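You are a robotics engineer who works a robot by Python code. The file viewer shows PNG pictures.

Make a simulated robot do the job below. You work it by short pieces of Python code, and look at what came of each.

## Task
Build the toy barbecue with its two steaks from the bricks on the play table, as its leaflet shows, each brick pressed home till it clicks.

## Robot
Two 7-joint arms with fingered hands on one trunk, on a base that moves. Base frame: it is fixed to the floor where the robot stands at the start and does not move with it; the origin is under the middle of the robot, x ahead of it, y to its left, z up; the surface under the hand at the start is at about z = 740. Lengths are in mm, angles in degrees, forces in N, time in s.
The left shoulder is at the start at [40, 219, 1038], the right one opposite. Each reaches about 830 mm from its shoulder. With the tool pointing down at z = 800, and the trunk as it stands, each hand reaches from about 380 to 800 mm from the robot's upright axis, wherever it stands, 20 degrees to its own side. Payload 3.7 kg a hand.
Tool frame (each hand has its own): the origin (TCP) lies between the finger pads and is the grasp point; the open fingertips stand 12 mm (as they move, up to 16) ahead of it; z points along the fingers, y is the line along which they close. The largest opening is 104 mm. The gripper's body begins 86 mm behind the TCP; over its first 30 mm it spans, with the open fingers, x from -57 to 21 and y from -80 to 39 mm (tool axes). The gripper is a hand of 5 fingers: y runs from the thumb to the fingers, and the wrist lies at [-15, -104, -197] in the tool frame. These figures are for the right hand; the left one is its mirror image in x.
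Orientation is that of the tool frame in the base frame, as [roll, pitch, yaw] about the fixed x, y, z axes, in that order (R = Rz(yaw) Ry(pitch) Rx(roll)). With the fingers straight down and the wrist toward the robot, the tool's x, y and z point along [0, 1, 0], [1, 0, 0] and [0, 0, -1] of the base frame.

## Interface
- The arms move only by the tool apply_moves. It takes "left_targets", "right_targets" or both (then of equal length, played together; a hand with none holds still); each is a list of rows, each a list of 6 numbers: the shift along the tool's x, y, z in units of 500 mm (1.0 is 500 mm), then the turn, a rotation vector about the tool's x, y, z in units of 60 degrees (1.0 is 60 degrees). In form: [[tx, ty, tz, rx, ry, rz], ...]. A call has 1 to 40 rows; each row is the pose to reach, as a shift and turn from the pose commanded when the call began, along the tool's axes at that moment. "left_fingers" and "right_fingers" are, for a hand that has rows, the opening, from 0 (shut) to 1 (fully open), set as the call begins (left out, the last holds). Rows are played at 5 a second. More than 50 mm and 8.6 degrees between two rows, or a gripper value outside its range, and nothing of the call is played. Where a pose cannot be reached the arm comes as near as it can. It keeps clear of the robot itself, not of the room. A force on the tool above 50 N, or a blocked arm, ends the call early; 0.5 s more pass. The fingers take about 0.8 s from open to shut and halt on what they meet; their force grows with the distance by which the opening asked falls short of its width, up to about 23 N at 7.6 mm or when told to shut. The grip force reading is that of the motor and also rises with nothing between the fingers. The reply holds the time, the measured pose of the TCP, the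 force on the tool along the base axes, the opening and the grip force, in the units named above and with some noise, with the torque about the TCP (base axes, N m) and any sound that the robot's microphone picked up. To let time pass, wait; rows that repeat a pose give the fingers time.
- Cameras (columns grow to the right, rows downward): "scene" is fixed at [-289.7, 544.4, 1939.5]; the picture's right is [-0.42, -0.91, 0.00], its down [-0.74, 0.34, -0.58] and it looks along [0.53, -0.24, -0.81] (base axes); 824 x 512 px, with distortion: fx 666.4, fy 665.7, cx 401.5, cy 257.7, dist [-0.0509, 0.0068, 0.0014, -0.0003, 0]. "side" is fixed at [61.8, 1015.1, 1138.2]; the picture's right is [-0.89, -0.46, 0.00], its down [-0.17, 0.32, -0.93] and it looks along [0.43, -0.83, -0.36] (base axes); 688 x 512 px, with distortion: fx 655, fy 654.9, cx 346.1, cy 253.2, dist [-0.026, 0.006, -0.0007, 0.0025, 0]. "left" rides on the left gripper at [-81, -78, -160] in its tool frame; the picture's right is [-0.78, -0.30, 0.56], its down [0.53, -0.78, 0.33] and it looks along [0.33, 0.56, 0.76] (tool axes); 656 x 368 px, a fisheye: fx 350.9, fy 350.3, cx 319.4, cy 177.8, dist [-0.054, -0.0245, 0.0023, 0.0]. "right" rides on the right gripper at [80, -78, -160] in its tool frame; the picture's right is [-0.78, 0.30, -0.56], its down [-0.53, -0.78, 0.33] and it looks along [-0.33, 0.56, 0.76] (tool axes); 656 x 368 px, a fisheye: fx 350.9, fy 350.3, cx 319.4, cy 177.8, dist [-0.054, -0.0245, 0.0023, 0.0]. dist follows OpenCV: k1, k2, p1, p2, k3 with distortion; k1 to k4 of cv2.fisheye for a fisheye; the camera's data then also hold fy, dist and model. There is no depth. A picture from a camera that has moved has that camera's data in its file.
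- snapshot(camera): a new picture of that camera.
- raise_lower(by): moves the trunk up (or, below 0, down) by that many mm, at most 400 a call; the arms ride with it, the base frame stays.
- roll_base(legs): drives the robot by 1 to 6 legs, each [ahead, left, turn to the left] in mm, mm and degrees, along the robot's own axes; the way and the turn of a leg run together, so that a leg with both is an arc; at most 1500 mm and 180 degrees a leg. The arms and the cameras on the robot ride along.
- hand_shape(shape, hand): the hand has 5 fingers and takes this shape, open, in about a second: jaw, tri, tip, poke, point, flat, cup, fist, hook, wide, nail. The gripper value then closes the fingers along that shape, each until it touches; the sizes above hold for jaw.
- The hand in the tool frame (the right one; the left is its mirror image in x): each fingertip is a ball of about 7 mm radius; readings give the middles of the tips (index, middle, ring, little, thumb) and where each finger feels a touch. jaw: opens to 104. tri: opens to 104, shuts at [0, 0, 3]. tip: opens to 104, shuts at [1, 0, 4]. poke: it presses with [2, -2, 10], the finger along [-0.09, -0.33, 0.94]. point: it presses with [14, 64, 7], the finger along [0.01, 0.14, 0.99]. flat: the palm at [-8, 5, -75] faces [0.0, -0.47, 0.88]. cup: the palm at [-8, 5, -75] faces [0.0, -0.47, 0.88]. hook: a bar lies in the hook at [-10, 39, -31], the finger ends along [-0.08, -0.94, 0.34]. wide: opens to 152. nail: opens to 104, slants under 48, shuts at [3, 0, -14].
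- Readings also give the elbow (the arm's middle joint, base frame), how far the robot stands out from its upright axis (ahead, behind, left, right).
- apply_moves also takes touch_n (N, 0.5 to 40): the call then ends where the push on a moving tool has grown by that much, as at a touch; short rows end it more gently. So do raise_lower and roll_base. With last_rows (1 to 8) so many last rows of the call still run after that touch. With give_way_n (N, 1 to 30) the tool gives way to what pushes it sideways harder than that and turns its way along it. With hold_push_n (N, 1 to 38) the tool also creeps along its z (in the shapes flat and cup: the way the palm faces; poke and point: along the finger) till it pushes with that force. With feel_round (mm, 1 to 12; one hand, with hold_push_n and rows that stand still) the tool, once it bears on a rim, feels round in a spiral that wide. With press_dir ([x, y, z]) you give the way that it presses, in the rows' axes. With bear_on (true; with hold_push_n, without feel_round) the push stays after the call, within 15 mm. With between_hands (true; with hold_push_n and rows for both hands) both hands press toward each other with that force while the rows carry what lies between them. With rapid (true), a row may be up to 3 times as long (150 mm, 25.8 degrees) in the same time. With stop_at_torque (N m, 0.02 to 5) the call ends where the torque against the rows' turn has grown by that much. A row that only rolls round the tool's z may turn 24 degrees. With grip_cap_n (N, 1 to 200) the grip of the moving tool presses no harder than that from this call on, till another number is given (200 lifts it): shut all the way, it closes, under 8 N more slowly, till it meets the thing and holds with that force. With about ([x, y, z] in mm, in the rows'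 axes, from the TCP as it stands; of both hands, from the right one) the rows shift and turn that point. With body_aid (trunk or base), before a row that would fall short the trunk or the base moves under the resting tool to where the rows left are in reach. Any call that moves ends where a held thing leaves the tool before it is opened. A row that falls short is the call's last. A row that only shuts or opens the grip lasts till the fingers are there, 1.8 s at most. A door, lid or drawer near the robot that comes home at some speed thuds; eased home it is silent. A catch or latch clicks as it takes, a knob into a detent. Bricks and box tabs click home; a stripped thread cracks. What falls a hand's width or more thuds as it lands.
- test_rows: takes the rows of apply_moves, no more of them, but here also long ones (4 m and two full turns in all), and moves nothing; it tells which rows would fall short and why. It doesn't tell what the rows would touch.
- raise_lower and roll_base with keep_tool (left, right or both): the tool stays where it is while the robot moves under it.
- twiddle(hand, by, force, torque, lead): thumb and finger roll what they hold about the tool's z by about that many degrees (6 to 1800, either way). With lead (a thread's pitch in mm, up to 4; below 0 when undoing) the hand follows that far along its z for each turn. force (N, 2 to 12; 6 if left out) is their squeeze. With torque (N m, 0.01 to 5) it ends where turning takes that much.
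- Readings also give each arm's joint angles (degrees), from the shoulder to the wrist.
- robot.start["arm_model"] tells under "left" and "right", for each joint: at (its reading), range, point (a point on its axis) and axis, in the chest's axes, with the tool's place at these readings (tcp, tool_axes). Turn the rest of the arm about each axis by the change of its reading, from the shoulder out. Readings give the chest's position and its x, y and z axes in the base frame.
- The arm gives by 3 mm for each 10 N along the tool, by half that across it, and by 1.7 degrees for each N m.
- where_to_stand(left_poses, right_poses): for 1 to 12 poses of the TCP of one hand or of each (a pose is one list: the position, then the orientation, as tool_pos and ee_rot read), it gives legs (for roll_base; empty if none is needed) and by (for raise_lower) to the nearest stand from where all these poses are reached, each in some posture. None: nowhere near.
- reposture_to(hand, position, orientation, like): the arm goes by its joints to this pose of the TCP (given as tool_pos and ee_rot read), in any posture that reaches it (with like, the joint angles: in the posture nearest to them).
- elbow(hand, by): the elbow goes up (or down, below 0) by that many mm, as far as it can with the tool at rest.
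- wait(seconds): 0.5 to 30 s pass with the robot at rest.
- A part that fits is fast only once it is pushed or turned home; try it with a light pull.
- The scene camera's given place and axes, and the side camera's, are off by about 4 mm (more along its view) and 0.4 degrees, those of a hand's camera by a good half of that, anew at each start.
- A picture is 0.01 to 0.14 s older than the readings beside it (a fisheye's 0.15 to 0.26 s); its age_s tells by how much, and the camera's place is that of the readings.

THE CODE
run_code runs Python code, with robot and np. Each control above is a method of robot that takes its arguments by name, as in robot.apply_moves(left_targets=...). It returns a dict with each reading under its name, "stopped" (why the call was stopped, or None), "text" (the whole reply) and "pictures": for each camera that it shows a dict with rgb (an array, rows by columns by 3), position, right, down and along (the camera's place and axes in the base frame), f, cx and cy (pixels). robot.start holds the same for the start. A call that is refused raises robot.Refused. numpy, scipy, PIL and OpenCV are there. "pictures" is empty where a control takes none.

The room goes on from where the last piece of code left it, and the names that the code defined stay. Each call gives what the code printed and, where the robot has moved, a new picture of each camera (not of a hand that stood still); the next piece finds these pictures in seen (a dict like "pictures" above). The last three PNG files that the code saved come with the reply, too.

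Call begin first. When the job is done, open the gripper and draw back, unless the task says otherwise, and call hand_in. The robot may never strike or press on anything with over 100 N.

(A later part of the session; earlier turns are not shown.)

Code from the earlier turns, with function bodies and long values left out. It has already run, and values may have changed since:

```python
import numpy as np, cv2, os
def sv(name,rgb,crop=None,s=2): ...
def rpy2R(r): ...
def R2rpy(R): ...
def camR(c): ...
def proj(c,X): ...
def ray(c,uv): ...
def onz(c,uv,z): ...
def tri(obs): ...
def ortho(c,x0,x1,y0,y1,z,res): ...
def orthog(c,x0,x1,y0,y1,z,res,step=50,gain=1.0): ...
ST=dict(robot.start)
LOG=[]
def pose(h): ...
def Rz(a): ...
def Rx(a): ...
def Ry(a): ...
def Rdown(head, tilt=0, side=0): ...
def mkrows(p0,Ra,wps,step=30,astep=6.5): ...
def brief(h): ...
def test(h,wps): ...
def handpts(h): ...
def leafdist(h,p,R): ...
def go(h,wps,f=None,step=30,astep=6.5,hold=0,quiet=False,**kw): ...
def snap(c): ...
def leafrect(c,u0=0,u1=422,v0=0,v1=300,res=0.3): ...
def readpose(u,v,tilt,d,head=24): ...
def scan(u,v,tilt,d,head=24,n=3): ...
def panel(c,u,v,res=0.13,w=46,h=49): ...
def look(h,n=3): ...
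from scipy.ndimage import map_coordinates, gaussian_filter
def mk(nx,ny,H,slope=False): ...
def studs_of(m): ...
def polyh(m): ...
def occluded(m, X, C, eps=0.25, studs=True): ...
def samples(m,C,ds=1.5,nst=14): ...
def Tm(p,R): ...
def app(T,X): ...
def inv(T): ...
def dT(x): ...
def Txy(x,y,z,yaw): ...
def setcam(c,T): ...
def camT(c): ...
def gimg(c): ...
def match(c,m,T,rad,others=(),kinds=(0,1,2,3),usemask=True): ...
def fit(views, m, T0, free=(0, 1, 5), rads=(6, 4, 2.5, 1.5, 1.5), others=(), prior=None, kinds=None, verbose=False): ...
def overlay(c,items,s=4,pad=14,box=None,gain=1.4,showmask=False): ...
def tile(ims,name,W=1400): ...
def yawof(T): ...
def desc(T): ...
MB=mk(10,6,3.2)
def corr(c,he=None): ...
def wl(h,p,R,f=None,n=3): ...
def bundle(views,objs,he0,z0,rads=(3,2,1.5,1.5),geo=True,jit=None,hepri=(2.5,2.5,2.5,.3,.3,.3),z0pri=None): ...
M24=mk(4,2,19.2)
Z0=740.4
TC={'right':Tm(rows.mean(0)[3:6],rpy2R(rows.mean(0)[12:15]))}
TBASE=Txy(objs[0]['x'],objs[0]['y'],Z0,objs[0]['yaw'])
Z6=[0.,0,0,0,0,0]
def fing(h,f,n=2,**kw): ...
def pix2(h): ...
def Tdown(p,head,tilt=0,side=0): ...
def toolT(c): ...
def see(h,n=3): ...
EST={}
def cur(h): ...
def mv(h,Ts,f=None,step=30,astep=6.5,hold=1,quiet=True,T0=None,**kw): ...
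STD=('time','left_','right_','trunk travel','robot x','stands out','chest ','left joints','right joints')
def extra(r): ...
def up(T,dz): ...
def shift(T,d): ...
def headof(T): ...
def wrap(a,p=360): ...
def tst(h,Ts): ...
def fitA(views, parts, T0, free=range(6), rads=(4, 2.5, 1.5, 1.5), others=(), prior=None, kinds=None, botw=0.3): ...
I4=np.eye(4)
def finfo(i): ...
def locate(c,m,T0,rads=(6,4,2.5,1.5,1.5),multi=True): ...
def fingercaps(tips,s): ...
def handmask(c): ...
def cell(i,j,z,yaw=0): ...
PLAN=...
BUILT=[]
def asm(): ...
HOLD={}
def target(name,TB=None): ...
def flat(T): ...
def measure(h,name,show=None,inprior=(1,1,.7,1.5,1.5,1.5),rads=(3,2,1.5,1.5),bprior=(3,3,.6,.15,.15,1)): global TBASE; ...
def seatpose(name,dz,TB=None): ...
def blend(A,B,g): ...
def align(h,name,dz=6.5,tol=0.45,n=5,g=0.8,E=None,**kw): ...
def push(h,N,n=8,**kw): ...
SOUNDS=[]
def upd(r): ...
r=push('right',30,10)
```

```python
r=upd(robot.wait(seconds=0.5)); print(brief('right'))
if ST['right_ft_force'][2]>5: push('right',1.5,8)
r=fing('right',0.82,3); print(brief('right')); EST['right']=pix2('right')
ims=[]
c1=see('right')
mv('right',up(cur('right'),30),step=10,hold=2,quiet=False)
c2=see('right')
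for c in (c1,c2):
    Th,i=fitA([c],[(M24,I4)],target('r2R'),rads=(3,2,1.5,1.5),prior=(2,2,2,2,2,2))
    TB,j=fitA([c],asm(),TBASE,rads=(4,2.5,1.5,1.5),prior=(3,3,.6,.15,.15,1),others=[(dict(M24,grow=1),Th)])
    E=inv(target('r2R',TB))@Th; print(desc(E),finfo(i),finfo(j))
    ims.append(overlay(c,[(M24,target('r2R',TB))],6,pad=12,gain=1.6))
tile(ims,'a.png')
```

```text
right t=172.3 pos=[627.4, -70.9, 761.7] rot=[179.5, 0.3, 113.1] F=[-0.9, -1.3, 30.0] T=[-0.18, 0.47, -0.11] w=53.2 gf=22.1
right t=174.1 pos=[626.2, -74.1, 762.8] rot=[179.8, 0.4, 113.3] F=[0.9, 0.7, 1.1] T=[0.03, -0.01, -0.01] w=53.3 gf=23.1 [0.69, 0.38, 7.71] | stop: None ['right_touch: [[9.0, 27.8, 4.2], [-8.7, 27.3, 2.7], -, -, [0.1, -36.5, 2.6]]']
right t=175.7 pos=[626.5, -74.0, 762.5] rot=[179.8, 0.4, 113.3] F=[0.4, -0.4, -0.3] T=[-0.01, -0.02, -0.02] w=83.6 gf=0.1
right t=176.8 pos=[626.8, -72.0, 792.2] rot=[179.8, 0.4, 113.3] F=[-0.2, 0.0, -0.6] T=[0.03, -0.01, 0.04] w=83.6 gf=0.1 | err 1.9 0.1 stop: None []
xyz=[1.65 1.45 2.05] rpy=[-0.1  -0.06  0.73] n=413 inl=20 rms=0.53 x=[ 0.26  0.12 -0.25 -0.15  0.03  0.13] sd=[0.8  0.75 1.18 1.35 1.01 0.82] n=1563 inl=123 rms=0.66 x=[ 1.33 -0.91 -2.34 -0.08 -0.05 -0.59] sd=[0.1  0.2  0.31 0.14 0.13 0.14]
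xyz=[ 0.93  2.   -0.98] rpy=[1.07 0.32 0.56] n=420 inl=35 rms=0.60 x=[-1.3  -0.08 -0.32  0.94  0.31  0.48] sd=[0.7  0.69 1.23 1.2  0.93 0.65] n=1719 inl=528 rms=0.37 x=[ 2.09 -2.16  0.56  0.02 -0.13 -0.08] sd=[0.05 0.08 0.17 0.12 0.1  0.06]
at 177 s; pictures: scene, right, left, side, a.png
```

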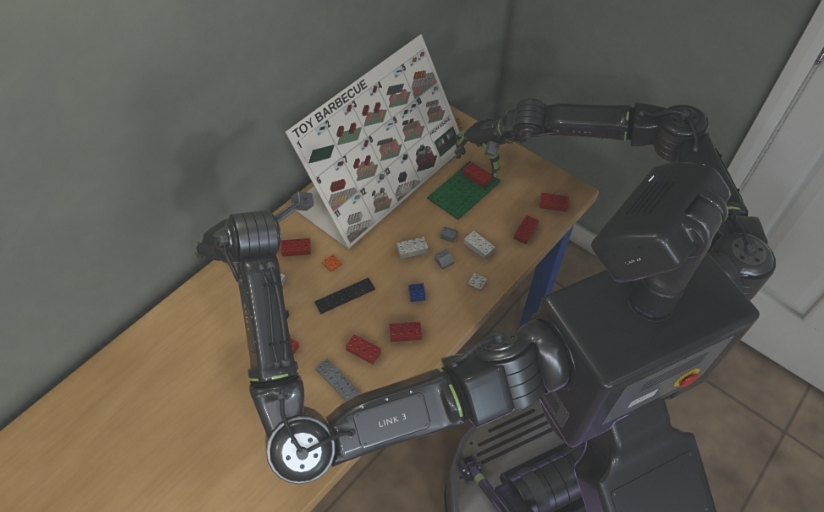

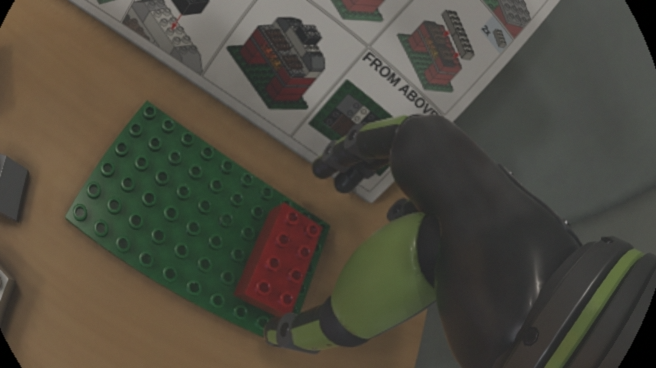

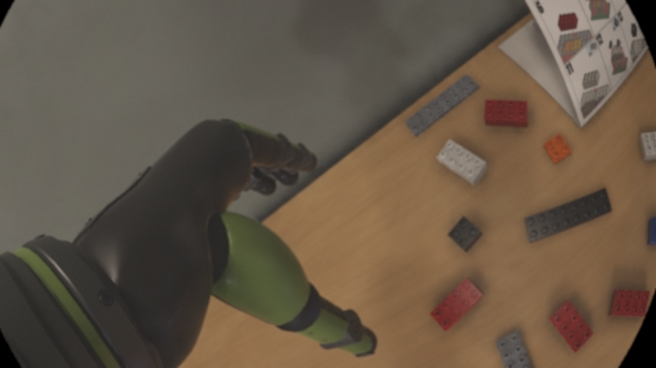

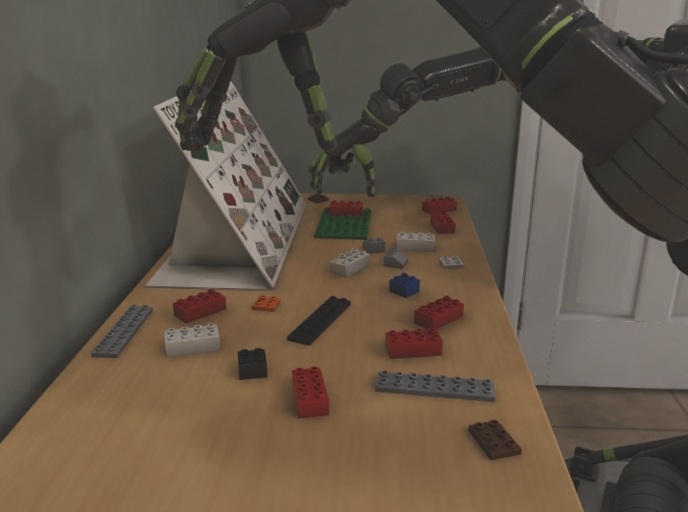

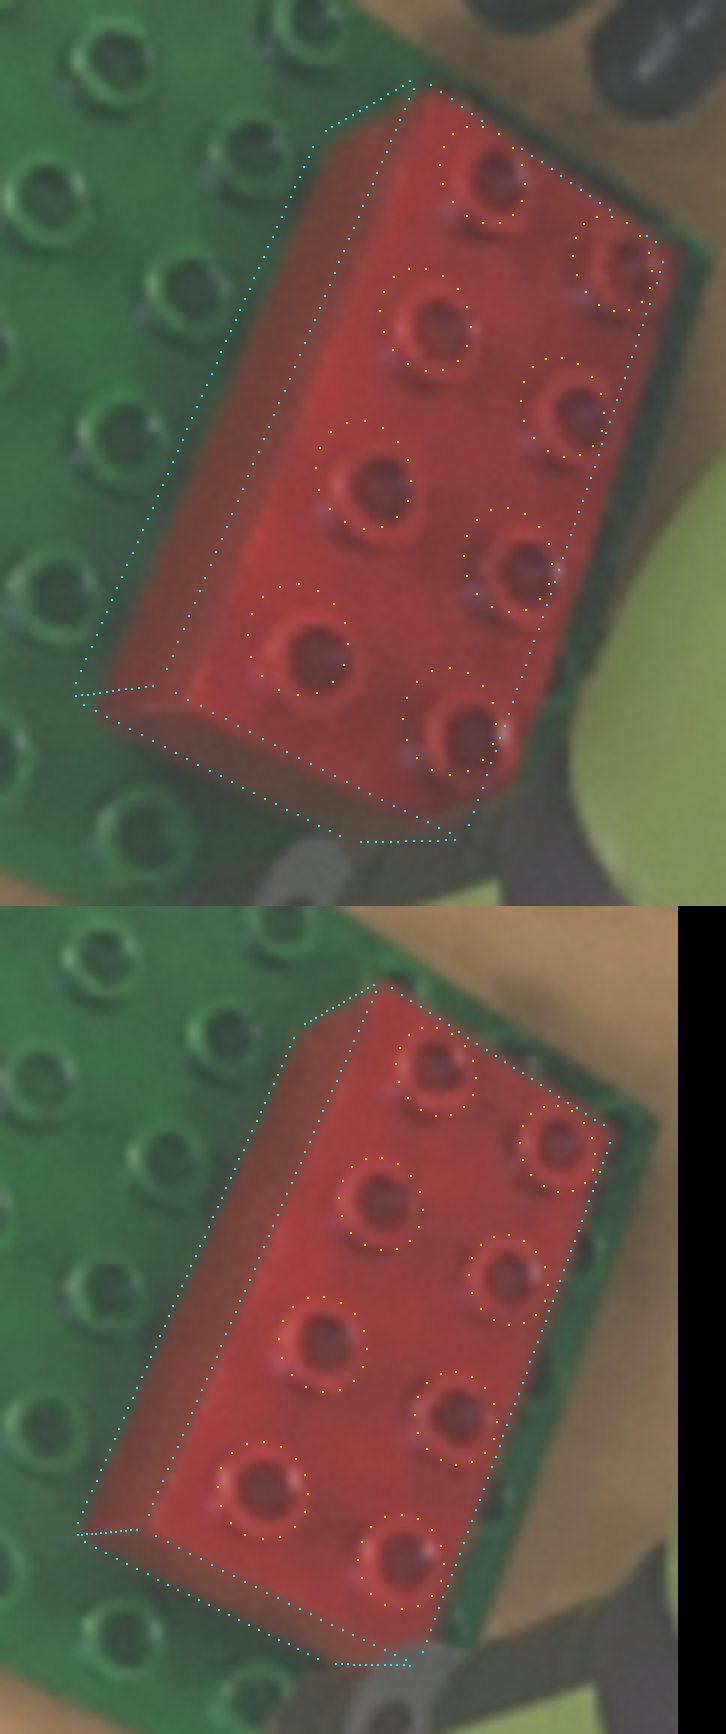

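```python
def tensor(c,sig):
    k='ten%g'%sig
    if k not in c:
        rgb=np.asarray(c['rgb'],np.float32); a=b=d=0
        for ch in range(3):
            g=gaussian_filter(rgb[...,ch],sig); gy,gx=np.gradient(g); a=a+gx*gx; b=b+gx*gy; d=d+gy*gy
        c[k]=(a,b,d)
    return c[k]
def coarse(c,parts,T0,rng=6,step=1.0,yaws=(0,),others=(),sig=0.9,cap=7):
    PP=[];TT=[];KK=[]
    for i,(m,Tp) in enumerate(parts):
        Tw=T0@Tp; Ps,Ts,K=samples(m,app(inv(Tw),c['position']),2.0,8); v=(K!=2); W=app(Tw,Ps)
        for mo,To in list(others)+[(m2,T0@T2) for j,(m2,T2) in enumerate(parts) if j!=i]:
            Ti=inv(To); v&=~occluded(mo,app(Ti,W),app(Ti,c['position']),eps=-0.8 if mo.get('grow') else 0.25)
        PP.append(app(Tp,Ps[v]));TT.append(Ts[v]@Tp[:3,:3].T);KK.append(K[v])
    PP=np.vstack(PP);TT=np.vstack(TT);KK=np.concatenate(KK); a,b,d=tensor(c,sig); M=handmask(c); Hh,Wd=M.shape
    o=np.arange(-rng,rng+1e-6,step); OX,OY=[q.ravel() for q in np.meshgrid(o,o)]; best=(-1,None)
    wk=np.array([1,.7,.4,.6])[KK]
    for yw in yaws:
        T=T0@Txy(0,0,0,yw); W=app(T,PP); uv=proj(c,W); t=proj(c,app(T,PP+0.3*TT))-uv; t/=np.linalg.norm(t,axis=1)[:,None]+1e-9; nx,ny=-t[:,1],t[:,0]
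        U=proj(c,(W[None]+OX[:,None,None]*T0[:3,0]+OY[:,None,None]*T0[:3,1]).reshape(-1,3)).reshape(len(OX),-1,2)
        x=np.clip(np.round(U[...,0]),0,Wd-1).astype(int); y=np.clip(np.round(U[...,1]),0,Hh-1).astype(int)
        g=np.sqrt(np.maximum(a[y,x]*nx*nx+2*b[y,x]*nx*ny+d[y,x]*ny*ny,0)); gt=np.sqrt(np.maximum(a[y,x]*ny*ny-2*b[y,x]*nx*ny+d[y,x]*nx*nx,0))
        ok=M[y,x]==0; s=(np.clip(g-0.7*gt,0,cap)*ok*wk).sum(1)/((ok*wk).sum(1)*0.5+wk.sum()*0.5); k=s.argmax()
        if s[k]>best[0]: best=(s[k],T0@Txy(OX[k],OY[k],0,yw))
    return best[1]
def locate(c,m,T0,rng=8,yaws=(-8,-4,0,4,8)):
    T=coarse(c,[(m,I4)],T0,rng,1.0 if rng<=10 else 1.5,yaws)
    return fitA([c],[(m,I4)],T,free=(0,1,5),rads=(3,2,1.5,1.5))
def findbase(c,others=(),rng=6,yaws=(-2,-1,0,1,2),bprior=(3,3,.6,.12,.12,1),parts=None):
    parts=asm() if parts is None else parts
    T=coarse(c,parts,TBASE,rng,1.0,yaws,others)
    return fitA([c],parts,T,rads=(3,2,1.5,1.5),prior=bprior,others=others)
ims=[]
for c in (c1,c2):
    TB,j=findbase(c,[(dict(M24,grow=1),target('r2R'))])
    TB,j=findbase(c,[(dict(M24,grow=1),target('r2R',TB))]); print(desc(TB),finfo(j))
    for kinds in (None,(0,),(2,3),(3,)):
        Th,i=fitA([c],[(M24,I4)],target('r2R',TB),rads=(2,1.5,1.5,1.5),prior=(2,2,2,.3,.3,2),kinds=kinds)
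        print(kinds,desc(inv(target('r2R',TB))@Th),'inl %.0f'%i['inl'])
        Th,i=fitA([c],[(M24,I4)],target('r2R',TB),rads=(2,1.5,1.5,1.5),free=(0,1,5),kinds=kinds)
        print('    flat',desc(inv(target('r2R',TB))@Th),'inl %.0f'%i['inl'])
    ims.append(overlay(c,[(M24,target('r2R',TB)),(MB,TB)],6,box=(225,170,365,340),gain=1.8))
TBASE=Txy(TB[0,3],TB[1,3],Z0,yawof(TB))
tile(ims,'a.png',1800)
```

```text
xyz=[603.2  -30.37 740.25] rpy=[  0.05  -0.09 -67.26] n=1582 inl=471 rms=0.35 x=[ 0.18  0.25 -0.15  0.05 -0.09  0.  ] sd=[0.05 0.08 0.16 0.1  0.09 0.06]
None xyz=[ 0.14 -0.34  0.08] rpy=[-0.08 -0.04  0.13] inl 108
    flat xyz=[ 0.17 -0.36 -0.  ] rpy=[0.   0.   0.11] inl 108
(0,) xyz=[ 0.44 -0.6  -0.27] rpy=[0.01 0.01 0.19] inl 48
    flat xyz=[ 0.27 -0.46  0.  ] rpy=[0.   0.   0.16] inl 48
(2, 3) xyz=[-0.06 -0.03  0.34] rpy=[-0.    0.01  0.19] inl 44
    flat xyz=[ 0.09 -0.2  -0.  ] rpy=[0.   0.   0.23] inl 43
(3,) xyz=[-0.01 -0.09  0.19] rpy=[0.   0.01 0.24] inl 34
    flat xyz=[ 0.08 -0.19  0.  ] rpy=[0.   0.   0.28] inl 34
xyz=[603.71 -30.06 740.97] rpy=[  0.01  -0.1  -67.33] n=1693 inl=527 rms=0.37 x=[ 0.1  -0.17  0.57  0.01 -0.1  -0.07] sd=[0.05 0.08 0.16 0.1  0.09 0.06]
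None xyz=[ 0.1  -0.17  0.35] rpy=[-0.1  -0.05  0.17] inl 139
    flat xyz=[ 0.22 -0.3   0.  ] rpy=[0.   0.   0.18] inl 139
(0,) xyz=[ 0.44 -0.47 -0.18] rpy=[-0.    0.01  0.19] inl 76
    flat xyz=[ 0.35 -0.39  0.  ] rpy=[0.   0.   0.18] inl 76
(2, 3) xyz=[-0.    0.04  0.36] rpy=[-0.    0.    0.16] inl 50
    flat xyz=[ 0.13 -0.11  0.  ] rpy=[0.   0.   0.19] inl 50
(3,) xyz=[0.02 0.   0.3 ] rpy=[-0.    0.    0.19] inl 40
    flat xyz=[ 0.14 -0.13  0.  ] rpy=[0.   0.   0.22] inl 40
at 177 s; pictures: a.png
```

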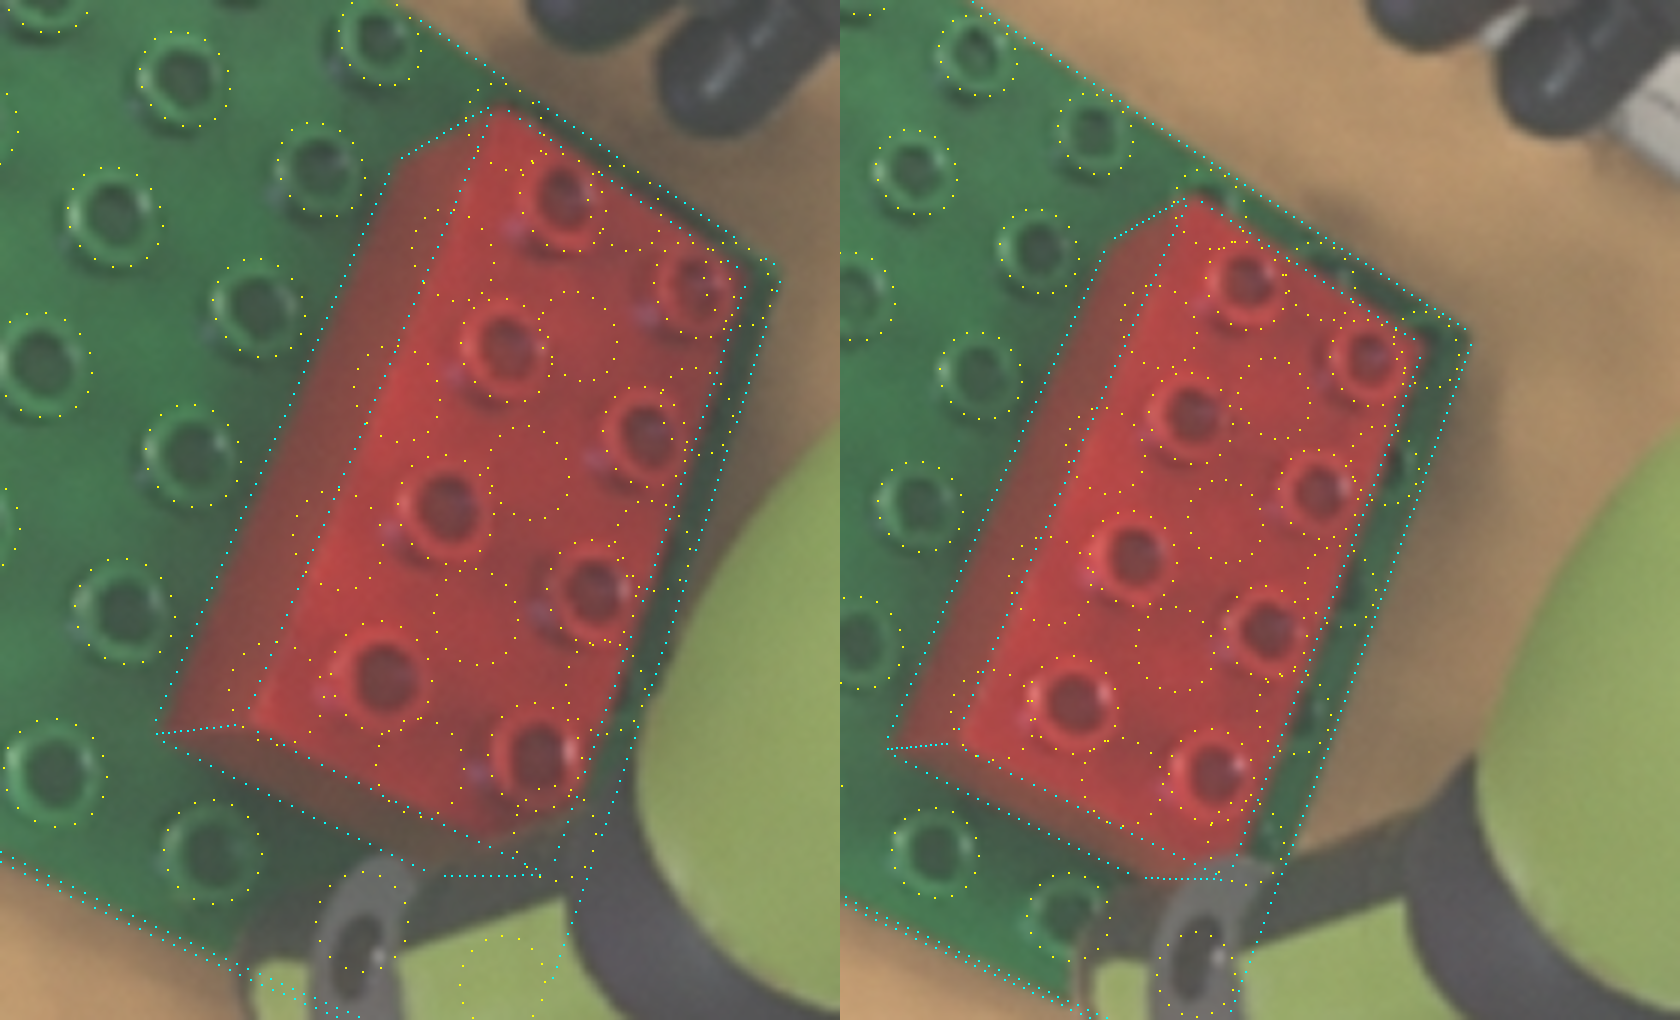

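```python
def handdepth(c):
    if 'dep' in c: return c['dep']
    Hh,W=c['rgb'].shape[:2]; D=np.full((Hh,W),1e4,np.float32)
    if c['model']=='fisheye':
        s=1 if c['hand']=='right' else -1
        cc=setcam(c,TC[c['hand']]); bl=[]
        for a,b,ra,rb in fingercaps(c['tips'],s):
            for t in np.linspace(0,1,16):
                X=np.array(a)*(1-t)+np.array(b)*t; d=np.linalg.norm(X-cc['position']); r=ra*(1-t)+rb*t; bl.append((d,proj(cc,X)[0],r/d*351))
        for d,uv,r in sorted(bl,key=lambda q:-q[0]): cv2.circle(D,(int(round(uv[0])),int(round(uv[1]))),int(r+2.5),float(d),-1)
        yy,xx=np.mgrid[:Hh,:W]; D[np.hypot(xx-c['cx'],yy-c['cy'])>330]=0
        pl=np.array([(385,150),(398,116),(440,108),(480,140),(590,232),(656,232),(656,368),(430,368),(430,300),(385,300)],float)
        if s<0: pl[:,0]=2*319.4-pl[:,0]
        cv2.fillPoly(D,[pl.astype(np.int32)],0)
        r,g,b=[gaussian_filter(np.asarray(c['rgb'],np.float32)[...,k],0.8) for k in range(3)]
        lime=((g>r*(1.04 if s>0 else 0.98))&(r>b*1.18)&(g>b*1.4)).astype(np.uint8); D[cv2.dilate(cv2.morphologyEx(lime,cv2.MORPH_OPEN,np.ones((4,4),np.uint8)),np.ones((7,7),np.uint8))>0]=0
    D[:3]=0;D[-3:]=0;D[:,:3]=0;D[:,-3:]=0
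    c['dep']=D; return D
def handmask(c): return (handdepth(c)<5e3).astype(np.uint8)
def match(c,m,T,rad,others=(),kinds=(0,1,2,3),usemask=True):
    C=app(inv(T),c['position']); Ps,Ts,K=samples(m,C); v=np.isin(K,kinds); Ps,Ts,K=Ps[v],Ts[v],K[v]
    W=app(T,Ps); uv=proj(c,W); t=proj(c,app(T,Ps+0.3*Ts))-uv; tl=np.linalg.norm(t,axis=1)+1e-9; t/=tl[:,None]; n=np.c_[-t[:,1],t[:,0]]
    Hh,Wd=c['rgb'].shape[:2]; ok=(uv[:,0]>3)&(uv[:,0]<Wd-4)&(uv[:,1]>3)&(uv[:,1]<Hh-4)
    if usemask: ok&=handdepth(c)[np.clip(np.round(uv[:,1]),0,Hh-1).astype(int),np.clip(np.round(uv[:,0]),0,Wd-1).astype(int)]>np.linalg.norm(W-c['position'],axis=1)+1
    for mo,To in others:
        Ti=inv(To); ok&=~occluded(mo,app(Ti,W),app(Ti,c['position']),eps=-0.8 if mo.get('grow') else 0.25)
    Ps,K,uv,n,t=Ps[ok],K[ok],uv[ok],n[ok],t[ok]
    if len(Ps)==0: return Ps,uv,n,np.zeros(0),K
    ss=np.arange(-rad-0.5,rad+0.51,0.25); g=gimg(c); gr=0
    for ch in g:
        pr=0
        for o in(-0.8,0,0.8):
            xy=uv[:,None]+ss[None,:,None]*n[:,None]+o*t[:,None]
            pr=pr+map_coordinates(ch,[xy[...,1],xy[...,0]],order=1,mode='nearest')/3
        gr=gr+(pr[:,4:]-pr[:,:-4])**2
    gr=np.sqrt(gr); s2=ss[2:-2]; gr=gaussian_filter(gr,(0,1.2),mode='nearest')
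    pk=np.zeros_like(gr,bool); pk[:,1:-1]=(gr[:,1:-1]>=gr[:,:-2])&(gr[:,1:-1]>gr[:,2:])
    sc=gr*pk*np.exp(-0.5*(s2/(0.8*rad))**2); k=np.clip(sc.argmax(1),1,len(s2)-2); ii=np.arange(len(k))
    a,b,d=gr[ii,k-1],gr[ii,k],gr[ii,k+1]; off=s2[k]+0.25*np.clip(0.5*(a-d)/np.minimum(a-2*b+d,-1e-6),-1,1)
    w=np.clip((b-1.2)/8,0,1)*(sc.max(1)>0)*np.array([0.8,0.6,0.4,0.9])[K]
    return Ps,uv+off[:,None]*n,n,w,K
c=HOLD['c']; 
TBk=TBASE; TBASE=flat(HOLD['TB'])
TB,j=findbase(c,[(dict(M24,grow=1),HOLD['Th'])]); print(finfo(j)); TBASE=TBk
for kinds in (None,(0,),(2,3),(3,)):
    Th,i=fitA([c],[(M24,I4)],HOLD['Th'],rads=(2,2,1.5,1.5,1.5),prior=(4,4,4,3,3,3),kinds=kinds,botw=1)
    print(kinds,desc(inv(target('r2R',TB))@Th),finfo(i))
    Th,i=fitA([c],[(M24,I4)],target('r2R',TB),rads=(2,1.5,1.5,1.5),free=(0,1,5),kinds=kinds)
    print('    flat',desc(inv(target('r2R',TB))@Th),'inl %.0f'%i['inl'])
tile([overlay(c,[(M24,target('r2R',TB))],7,pad=10,gain=1.8)],'a.png')
```

```text
n=1572 inl=768 rms=0.34 x=[-0.03 -0.12  0.19  0.03 -0.07  0.01] sd=[0.04 0.07 0.13 0.09 0.09 0.05]
None xyz=[ 0.5  -0.82 -0.34] rpy=[-0.94 -0.35  0.42] n=339 inl=178 rms=0.29 x=[-0.72  0.44  1.15 -0.24  0.64 -0.19] sd=[0.37 0.25 0.54 0.36 0.51 0.25]
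    flat xyz=[ 0.19 -0.33  0.  ] rpy=[0.   0.   0.17] inl 146
(0,) xyz=[ 0.6  -0.83 -0.55] rpy=[-0.13 -0.49  0.52] n=84 inl=63 rms=0.19 x=[-0.62  0.43  0.93  0.56  0.5  -0.1 ] sd=[0.53 0.38 0.87 1.66 1.79 0.68]
    flat xyz=[ 0.25 -0.56  0.  ] rpy=[0.   0.   0.35] inl 37
(2, 3) xyz=[ 0.25 -0.4   0.12] rpy=[-0.6  -0.32  0.31] n=196 inl=96 rms=0.30 x=[-0.95  0.85  1.61  0.09  0.67 -0.3 ] sd=[0.92 0.84 1.27 1.04 0.96 0.44]
    flat xyz=[ 0.17 -0.2   0.  ] rpy=[0.   0.   0.27] inl 94
(3,) xyz=[ 0.31 -0.4  -0.03] rpy=[-0.42 -0.3   0.34] n=98 inl=79 rms=0.25 x=[-0.9   0.86  1.46  0.27  0.69 -0.27] sd=[0.98 0.9  1.36 1.13 1.03 0.47]
    flat xyz=[ 0.16 -0.2   0.  ] rpy=[0.   0.   0.29] inl 78
at 177 s; pictures: a.png
```

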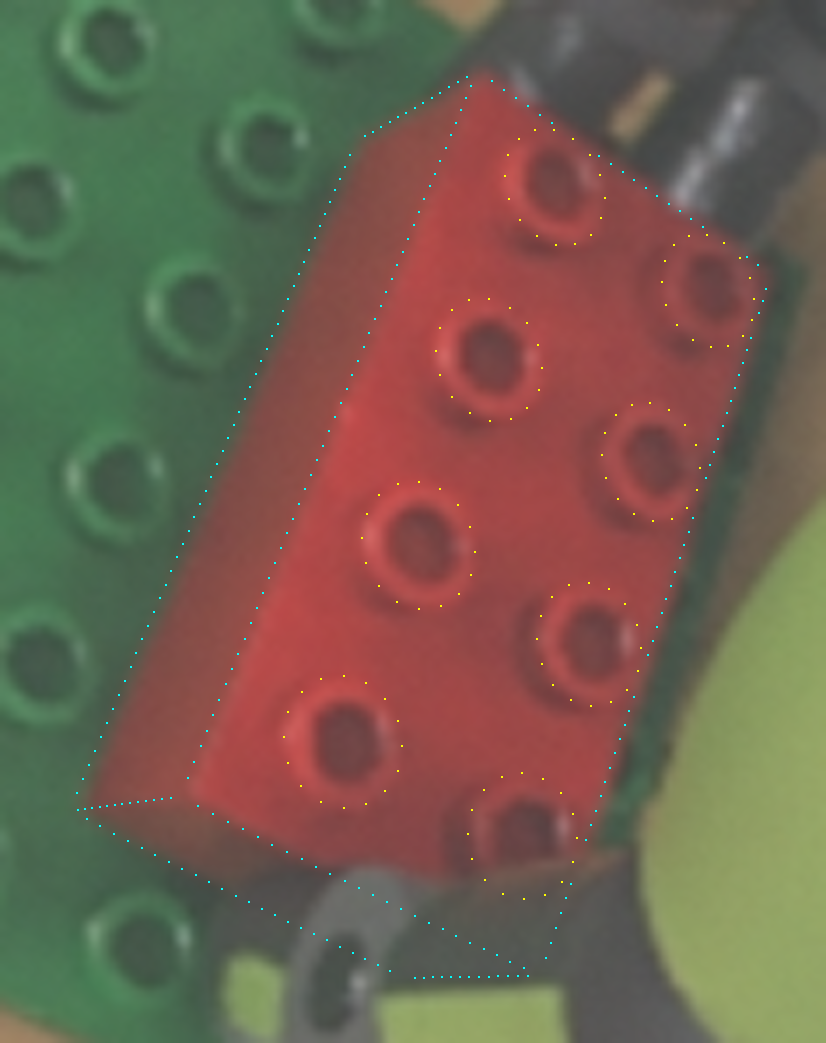

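```python
_pol=polyh
def polyh(m):
    key=(m['nx'],m['ny'],round(float(m['H']),2),m['slope'],m.get('lip',3.2))
    if key not in PC:
        pl,ed=_pol(m); fx=lambda p:(p[0],p[1],max(p[2],0.9)); PC[key]=(pl,[(fx(a),fx(b),i,j) for a,b,i,j in ed])
    return PC[key]
PC={}
import inspect
VIEWS=[]
def measure(h,name,show=None,inprior=(1.5,1.5,1.2,2,2,2),rads=(3,2,1.5,1.5),rng=5,verbose=True):
    global TBASE
    c=see(h); m=PLAN[name][0]
    Th,i=fitA([c],[(m,I4)],c['Tt']@HOLD['Tin'],rads=rads,prior=inprior,botw=1)
    TB,j=findbase(c,[(dict(m,grow=1),Th)],rng=rng,yaws=(-1,0,1))
    HOLD.update(Tin=inv(c['Tt'])@Th,TB=TB,c=c,Th=Th); VIEWS.append((name,c,Th,TB))
    if j['rms']<0.5: TBASE=Txy(TB[0,3],TB[1,3],Z0,yawof(TB))
    E=inv(target(name,TB))@Th
    if verbose: print(' part vs seat',E[:3,3],R2rpy(E[:3,:3]),'| in',HOLD['Tin'][:3,3],'inl %.0f rms %.2f'%(i['inl'],i['rms']),'| base',TB[:3,3],'%.2f inl %.0f rms %.2f'%(yawof(TB),j['inl'],j['rms']))
    if show is not None: show.append(overlay2(c,[(m,Th)]+[(a,TB@b) for a,b in asm()],s=4,focus=(m,Th)))
    return E
def overlay2(c,items,s=4,focus=None,pad=45,gain=1.7,box=None):
    Hh,W=c['rgb'].shape[:2]; pts=[]
    for k,(m,T) in enumerate(items):
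        Ps,Ts,K=samples(m,app(inv(T),c['position']),1.5,12); Wp=app(T,Ps); ok=K!=3
        for k2,(mo,To) in enumerate(items):
            if k2!=k: Ti=inv(To); ok&=~occluded(mo,app(Ti,Wp),app(Ti,c['position']))
        uv=proj(c,Wp); ok&=handdepth(c)[np.clip(np.round(uv[:,1]),0,Hh-1).astype(int),np.clip(np.round(uv[:,0]),0,W-1).astype(int)]>np.linalg.norm(Wp-c['position'],axis=1)+1
        pts.append((uv[ok],(0,255,255) if k==0 else (255,255,0)))
    if box is None:
        m,T=focus or items[0]; al=proj(c,app(T,samples(m,app(inv(T),c['position']),4,4)[0]))
        box=(max(0,int(al[:,0].min())-pad),max(0,int(al[:,1].min())-pad),min(W,int(al[:,0].max())+pad),min(Hh,int(al[:,1].max())+pad))
    x0,y0,x1,y1=box
    im=np.clip(cv2.resize(np.asarray(c['rgb'],np.float32)[y0:y1,x0:x1],None,fx=s,fy=s,interpolation=cv2.INTER_CUBIC)*gain,0,255).astype(np.uint8)
    for uv,col in pts:
        for u,v in uv:
            q=(int(round((u-x0+0.5)*s-0.5)),int(round((v-y0+0.5)*s-0.5))); cv2.rectangle(im,q,(q[0]+(s>4),q[1]+(s>4)),col,-1)
    return im
def shape(h,s):
    if ST[h+'_shape']!=s: upd(robot.hand_shape(shape=s,hand=h))
def graspT(T,head,gz,off=(0,0)):
    # head snapped to the part's axes
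    hd=yawof(T)+90*np.round(wrap(head-yawof(T))/90); R=Rdown(hd)
    return Tm(np.array([T[0,3],T[1,3],T[2,3]+gz])+R@np.array([off[0],off[1],0.]),R)
def widthof(m,T,head): return (m['nx'] if abs(wrap(head-yawof(T),180))<45 else m['ny'])*16.
def transit(h,Tend,zsafe=None,f=None):
    T0=cur(h); zs=max(T0[2,3],Tend[2,3]) if zsafe is None else max(zsafe,Tend[2,3]); Ts=[]
    if T0[2,3]<zs-3: Ts.append(up(T0,zs-T0[2,3]))
    Ts.append(up(Tend,zs-Tend[2,3]))
    if Tend[2,3]<zs-3: Ts.append(Tend)
    t=tst(h,Ts)
    assert t.startswith('every'),t
    return mv(h,Ts,f=f,hold=3,step=35,astep=7.5)
def hover(h,m,T,head,gz=17.0,dz=50,f=None,zsafe=860,rng=10,show=None,off=(0,0),yaws=(-8,-4,0,4,8)):
    f=(widthof(m,T,head)+22)/104 if f is None else f
    transit(h,up(graspT(T,head,gz,off),dz),zsafe,f)
    c=see(h); T,i=locate(c,m,T,rng,yaws); print(' found',desc(T),'inl %.0f rms %.2f'%(i['inl'],i['rms']))
    if show is not None: show.append(overlay2(c,[(m,T)],4,pad=25))
    return T
def grab(h,m,T,head,gz=17.0,lift=45,show=None,off=(0,0),cap=200):
    mv(h,up(graspT(T,head,gz,off),12),step=15,hold=2)
    c=see(h); T,i=locate(c,m,T,3,(-1,0,1)); print(' found',desc(T),'inl %.0f rms %.2f'%(i['inl'],i['rms']))
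    r=mv(h,graspT(T,head,gz,off),step=6,hold=2,touch_n=5)
    assert not r['stopped']
    c=see(h); T2,i=locate(c,m,T,3,(-1,0,1)); Tp=inv(c['Tt'])@T2; print(' before grip',desc(Tp))
    r=fing(h,0,3,grip_cap_n=cap); print(' ',brief(h),ST.get(h+'_touch'))
    r=mv(h,up(cur(h),lift),step=10,hold=2)
    return inhand(h,m,Tp,show)
def inhand(h,m,Tp,show=None,prior=(3,3,1.5,3,3,3),rng=5):
    c=see(h); T=coarse(c,[(m,I4)],c['Tt']@Tp,rng,1.0,(-3,0,3)); T,i=fitA([c],[(m,I4)],T,rads=(3,2,1.5,1.5),prior=prior,botw=1)
    HOLD.update(Tin=inv(c['Tt'])@T,TB=None,c=c); print(' in hand',desc(HOLD['Tin']),'inl %.0f rms %.2f'%(i['inl'],i['rms']),'w',ST[h+'_grip_width'],ST[h+'_grasp_force'])
    if show is not None: show.append(overlay2(c,[(m,T)],4,pad=20))
    return T
def setflip(name,head):
    best=min((0,90,180,270) if PLAN[name][0]['nx']==PLAN[name][0]['ny'] and not PLAN[name][0]['slope'] else ((0,) if PLAN[name][0]['slope'] else (0,180)),key=lambda fl:(HOLD.update(flip=fl),abs(wrap(headof(seatpose(name,0,TBASE))-head)))[1])
    HOLD['flip']=best; hd=headof(seatpose(name,0,TBASE)); assert abs(wrap(hd-head))<20,hd
def bring(h,name,head,dz=16,zsafe=860,show=None,dzf=7.0):
    setflip(name,head); Tt=seatpose(name,dz,TBASE); transit(h,Tt,zsafe)
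    E=measure(h,name,rng=8); E=align(h,name,dz=dzf,E=E)
    if show is not None: c=HOLD['c']; show.append(overlay2(c,[(PLAN[name][0],HOLD['Th'])]+[(a,HOLD['TB']@b) for a,b in asm()],s=4))
    return E
BUILT.append('r2R')
ims=[]
TR2=hover('right',M24,Txy(475,-200,Z0,54),-36,show=ims,zsafe=830)
tile(ims,'a.png')
```

```text
found xyz=[ 475.09 -198.44  740.4 ] rpy=[ 0.    0.   54.34] inl 185 rms 0.32
at 180 s; pictures: scene, right, side, a.png
```

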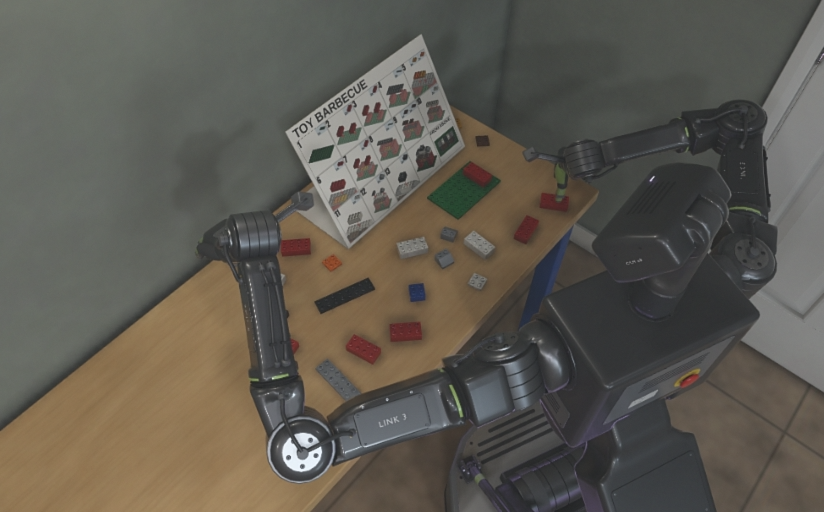

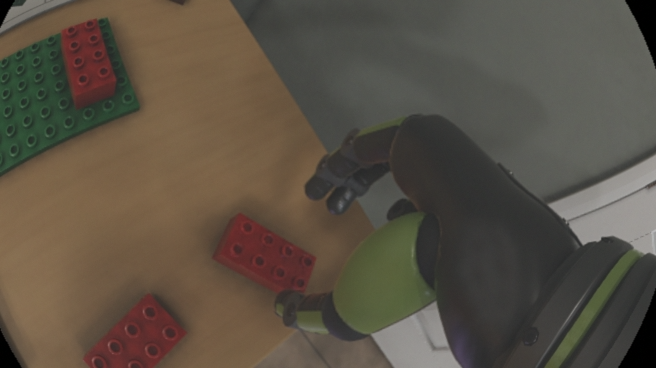

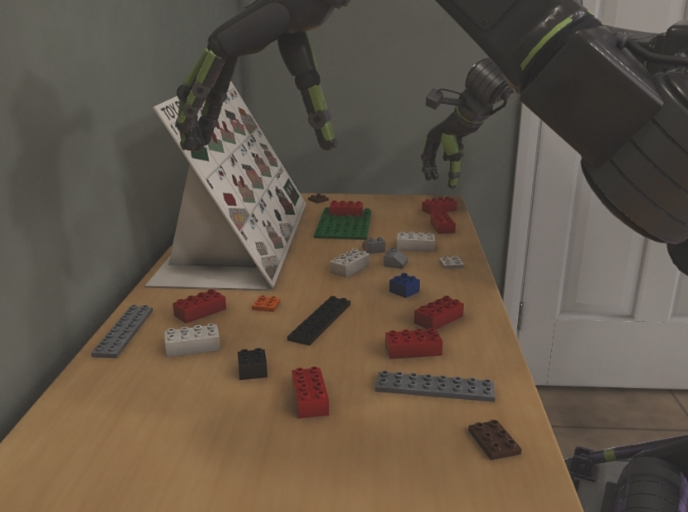

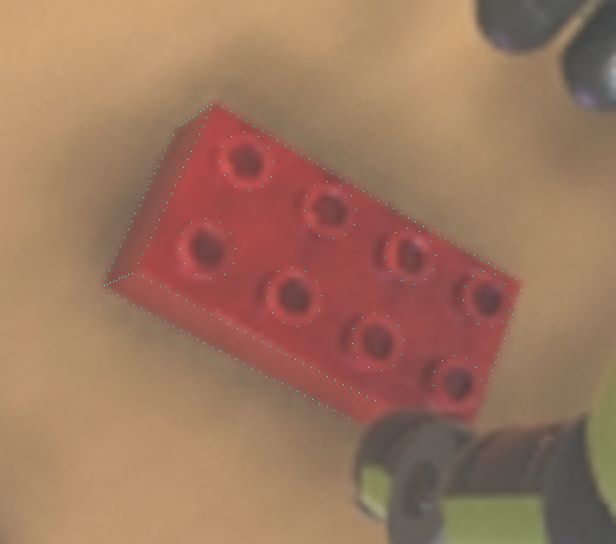

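```python
ims=[]
grab('right',M24,TR2,-36,gz=18,show=ims)
E=bring('right','r2L',-67,show=ims,zsafe=830)
tile(ims,'a.png')
```

```text
found xyz=[ 475.01 -198.41  740.4 ] rpy=[ 0.   0.  54.3] inl 141 rms 0.31
 before grip xyz=[-0.15  0.3  19.1 ] rpy=[-179.99   -0.05    0.34]
  right t=183.8 pos=[476.1, -198.1, 759.7] rot=[180.0, 0.0, 54.6] F=[-0.1, 0.1, 0.4] T=[0.0, -0.02, 0.0] w=22.6 gf=22.7 [[9.3, 14.3, 3.4], [-8.3, 14.7, 4.1], None, None, [0.1, -16.6, 2.8]]
 in hand xyz=[-1.37 -0.98 18.53] rpy=[-179.67   -1.05   -0.63] inl 118 rms 0.29 w 22.3 23.4
 part vs seat [ 2.52 -0.53 16.11] [ 0.44 -0.43 -1.17] | in [-1.08 -1.2  18.21] inl 108 rms 0.34 | base [603.6  -28.93 740.55] -67.17 inl 383 rms 0.43
 part vs seat [ 0.07 -0.42  7.23] [ 0.18  0.38 -0.23] | in [-1.17 -1.28 18.01] inl 101 rms 0.31 | base [603.66 -29.32 740.22] -67.12 inl 361 rms 0.44
at 189 s; pictures: scene, right, side, a.png
```

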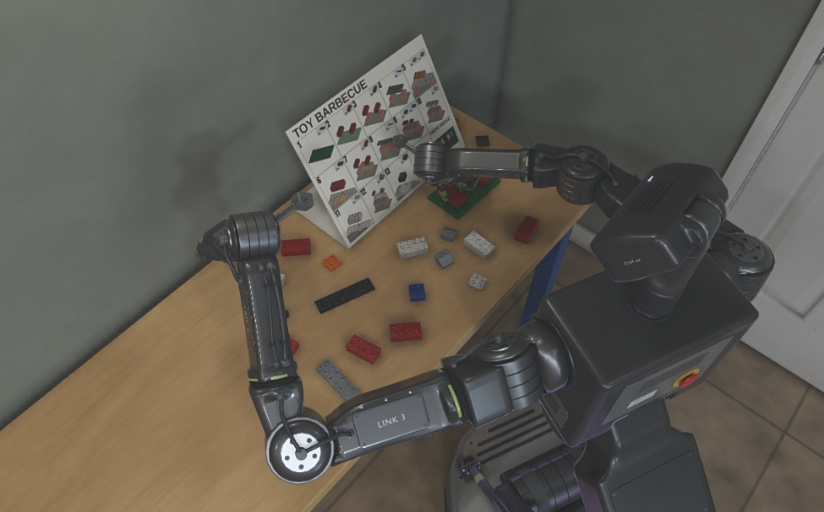

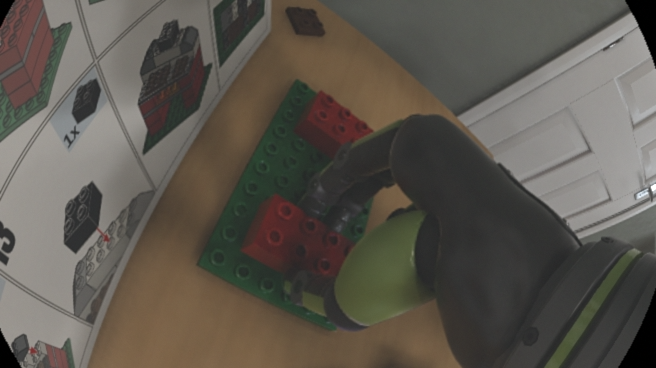

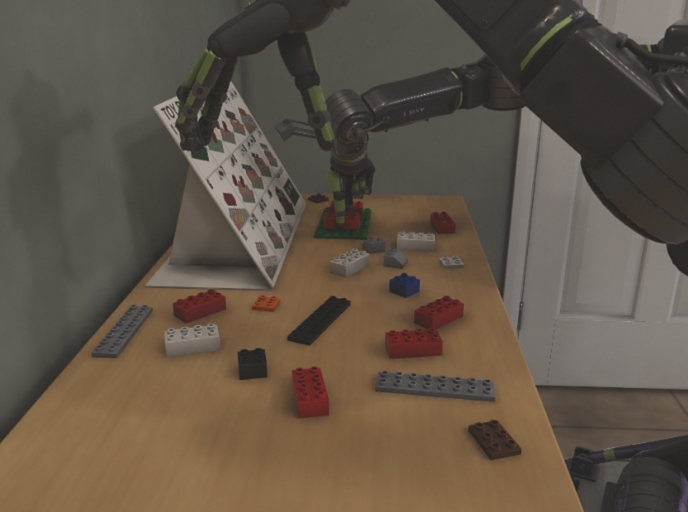

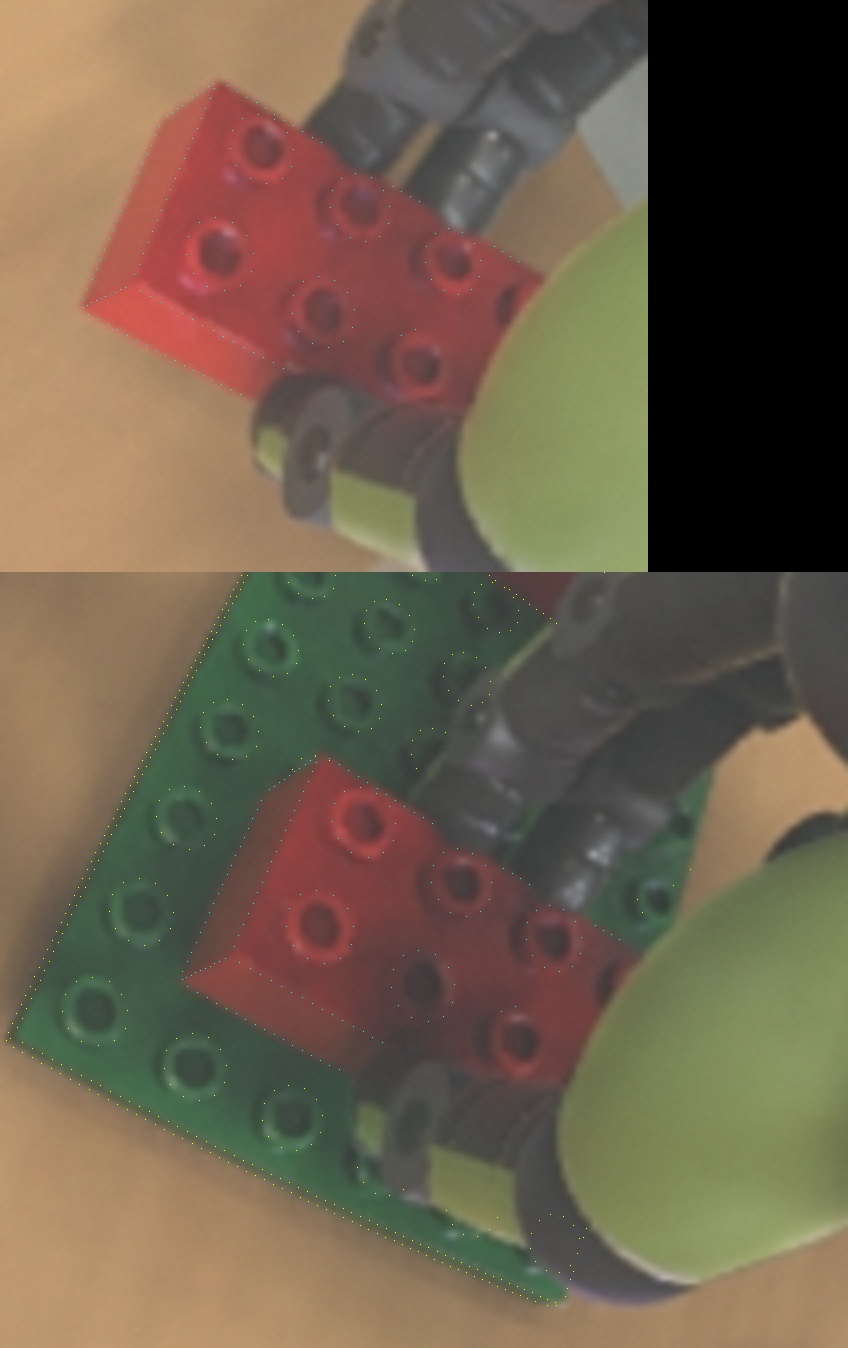

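```python
def extra(r): return [l[:110] for l in r['text'].split('\n') if not l.startswith(STD) and not l.startswith('heard')]
def touchdown(h,name,d=9,n=3):
    r=mv(h,up(cur(h),-d),step=1,hold=1,touch_n=n); return measure(h,name)
def pressin(h,name,Ns=(16,24,31),n=9):
    k=len(SOUNDS)
    for N in Ns:
        push(h,N,n); E=measure(h,name)
        if any('click' in s for t,s in SOUNDS[k:]): return True
    return False
def release(h,name=None,f=None,ease=3,lift=35,show=None):
    if ST[h+'_ft_force'][2]>ease+3: push(h,ease,7)
    f=f if f is not None else min(1,(ST[h+'_grip_width']+28)/104)
    fing(h,f,2); EST[h]=pix2(h); mv(h,up(cur(h),lift),step=10,hold=2)
    if name: return check(h,name,show)
def check(h,name,show=None,add=True):
    global TBASE
    c=see(h); m,Tp=PLAN[name]; parts=asm()+([PLAN[name]] if name not in BUILT else [])
    TB,j=findbase(c,rng=8,parts=parts); TBASE=Txy(TB[0,3],TB[1,3],Z0,yawof(TB))
    oth=[(a,TB@b) for a,b in parts if b is not Tp]
    Th,i=fitA([c],[(m,I4)],TB@Tp,rads=(3,2,1.5,1.5),prior=(2,2,2,3,3,3),others=oth); E=inv(TB@Tp)@Th
    print(' CHECK',name,E[:3,3],R2rpy(E[:3,:3]),'inl %.0f rms %.2f'%(i['inl'],i['rms']),'| base',TB[:3,3],'%.2f inl %.0f rms %.2f'%(yawof(TB),j['inl'],j['rms']))
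    if show is not None: show.append(overlay2(c,[(m,TB@Tp)]+oth,s=4,pad=35))
    if add and name not in BUILT: BUILT.append(name)
    return E
E=touchdown('right','r2L')
ok=pressin('right','r2L'); print(ok)
ims=[]
if ok: release('right','r2L',show=ims); tile(ims,'a.png')
```

```text
right t=191.2 pos=[585.9, 14.3, 768.5] rot=[179.5, -0.8, 23.0] F=[0.8, 0.0, 1.2] T=[0.01, 0.01, 0.01] w=22.3 gf=22.8 | err 5.7 0.1 stop: stopped in row 7 (right hand): the force on the tool changed by as much as was asked; the commanded pose now lies on the row's line, as far along as the tool got ['stopped in row 7 (right hand): the force on the tool changed by as much as was asked; the commanded pose now l']
 part vs seat [-0.15 -0.06  3.55] [-0.24  0.31 -0.13] | in [-1.3  -1.24 17.88] inl 103 rms 0.36 | base [603.55 -29.11 741.05] -67.25 inl 363 rms 0.43
right t=193.1 pos=[586.5, 12.6, 766.5] rot=[179.2, -1.1, 22.7] F=[0.4, -0.3, 16.3] T=[0.05, 0.01, -0.05] w=23.1 gf=22.9 [-0.13, -0.08, 13.11] | stop: None []
 part vs seat [-0.26 -0.4   2.35] [-0.69  0.2   0.15] | in [-1.74 -1.34 17.22] inl 102 rms 0.34 | base [602.78 -29.16 740.93] -67.33 inl 355 rms 0.43
  >> heard: click
right t=195.2 pos=[585.9, 14.5, 762.9] rot=[179.2, -1.4, 22.9] F=[-0.2, 0.4, 23.2] T=[0.06, 0.0, -0.07] w=22.8 gf=23.3 [-0.77, -0.26, 20.96] | stop: None []
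 part vs seat [-0.3  -0.56 -0.81] [-0.48  0.05  0.08] | in [-1.74 -1.27 16.59] inl 98 rms 0.33 | base [602.92 -29.14 739.88] -67.21 inl 367 rms 0.45
True
right t=196.7 pos=[585.9, 14.7, 764.1] rot=[179.3, -0.8, 22.9] F=[-0.3, -0.9, 4.7] T=[0.01, -0.01, -0.02] w=22.4 gf=22.8 [0.11, 0.02, 7.62] | stop: None []
 CHECK r2L [-0.05 -0.02  0.14] [-0.12  0.16 -0.11] inl 168 rms 0.34 | base [603.88 -27.55 740.1 ] -66.53 inl 606 rms 0.43
at 200 s; pictures: scene, right, side, a.png
```

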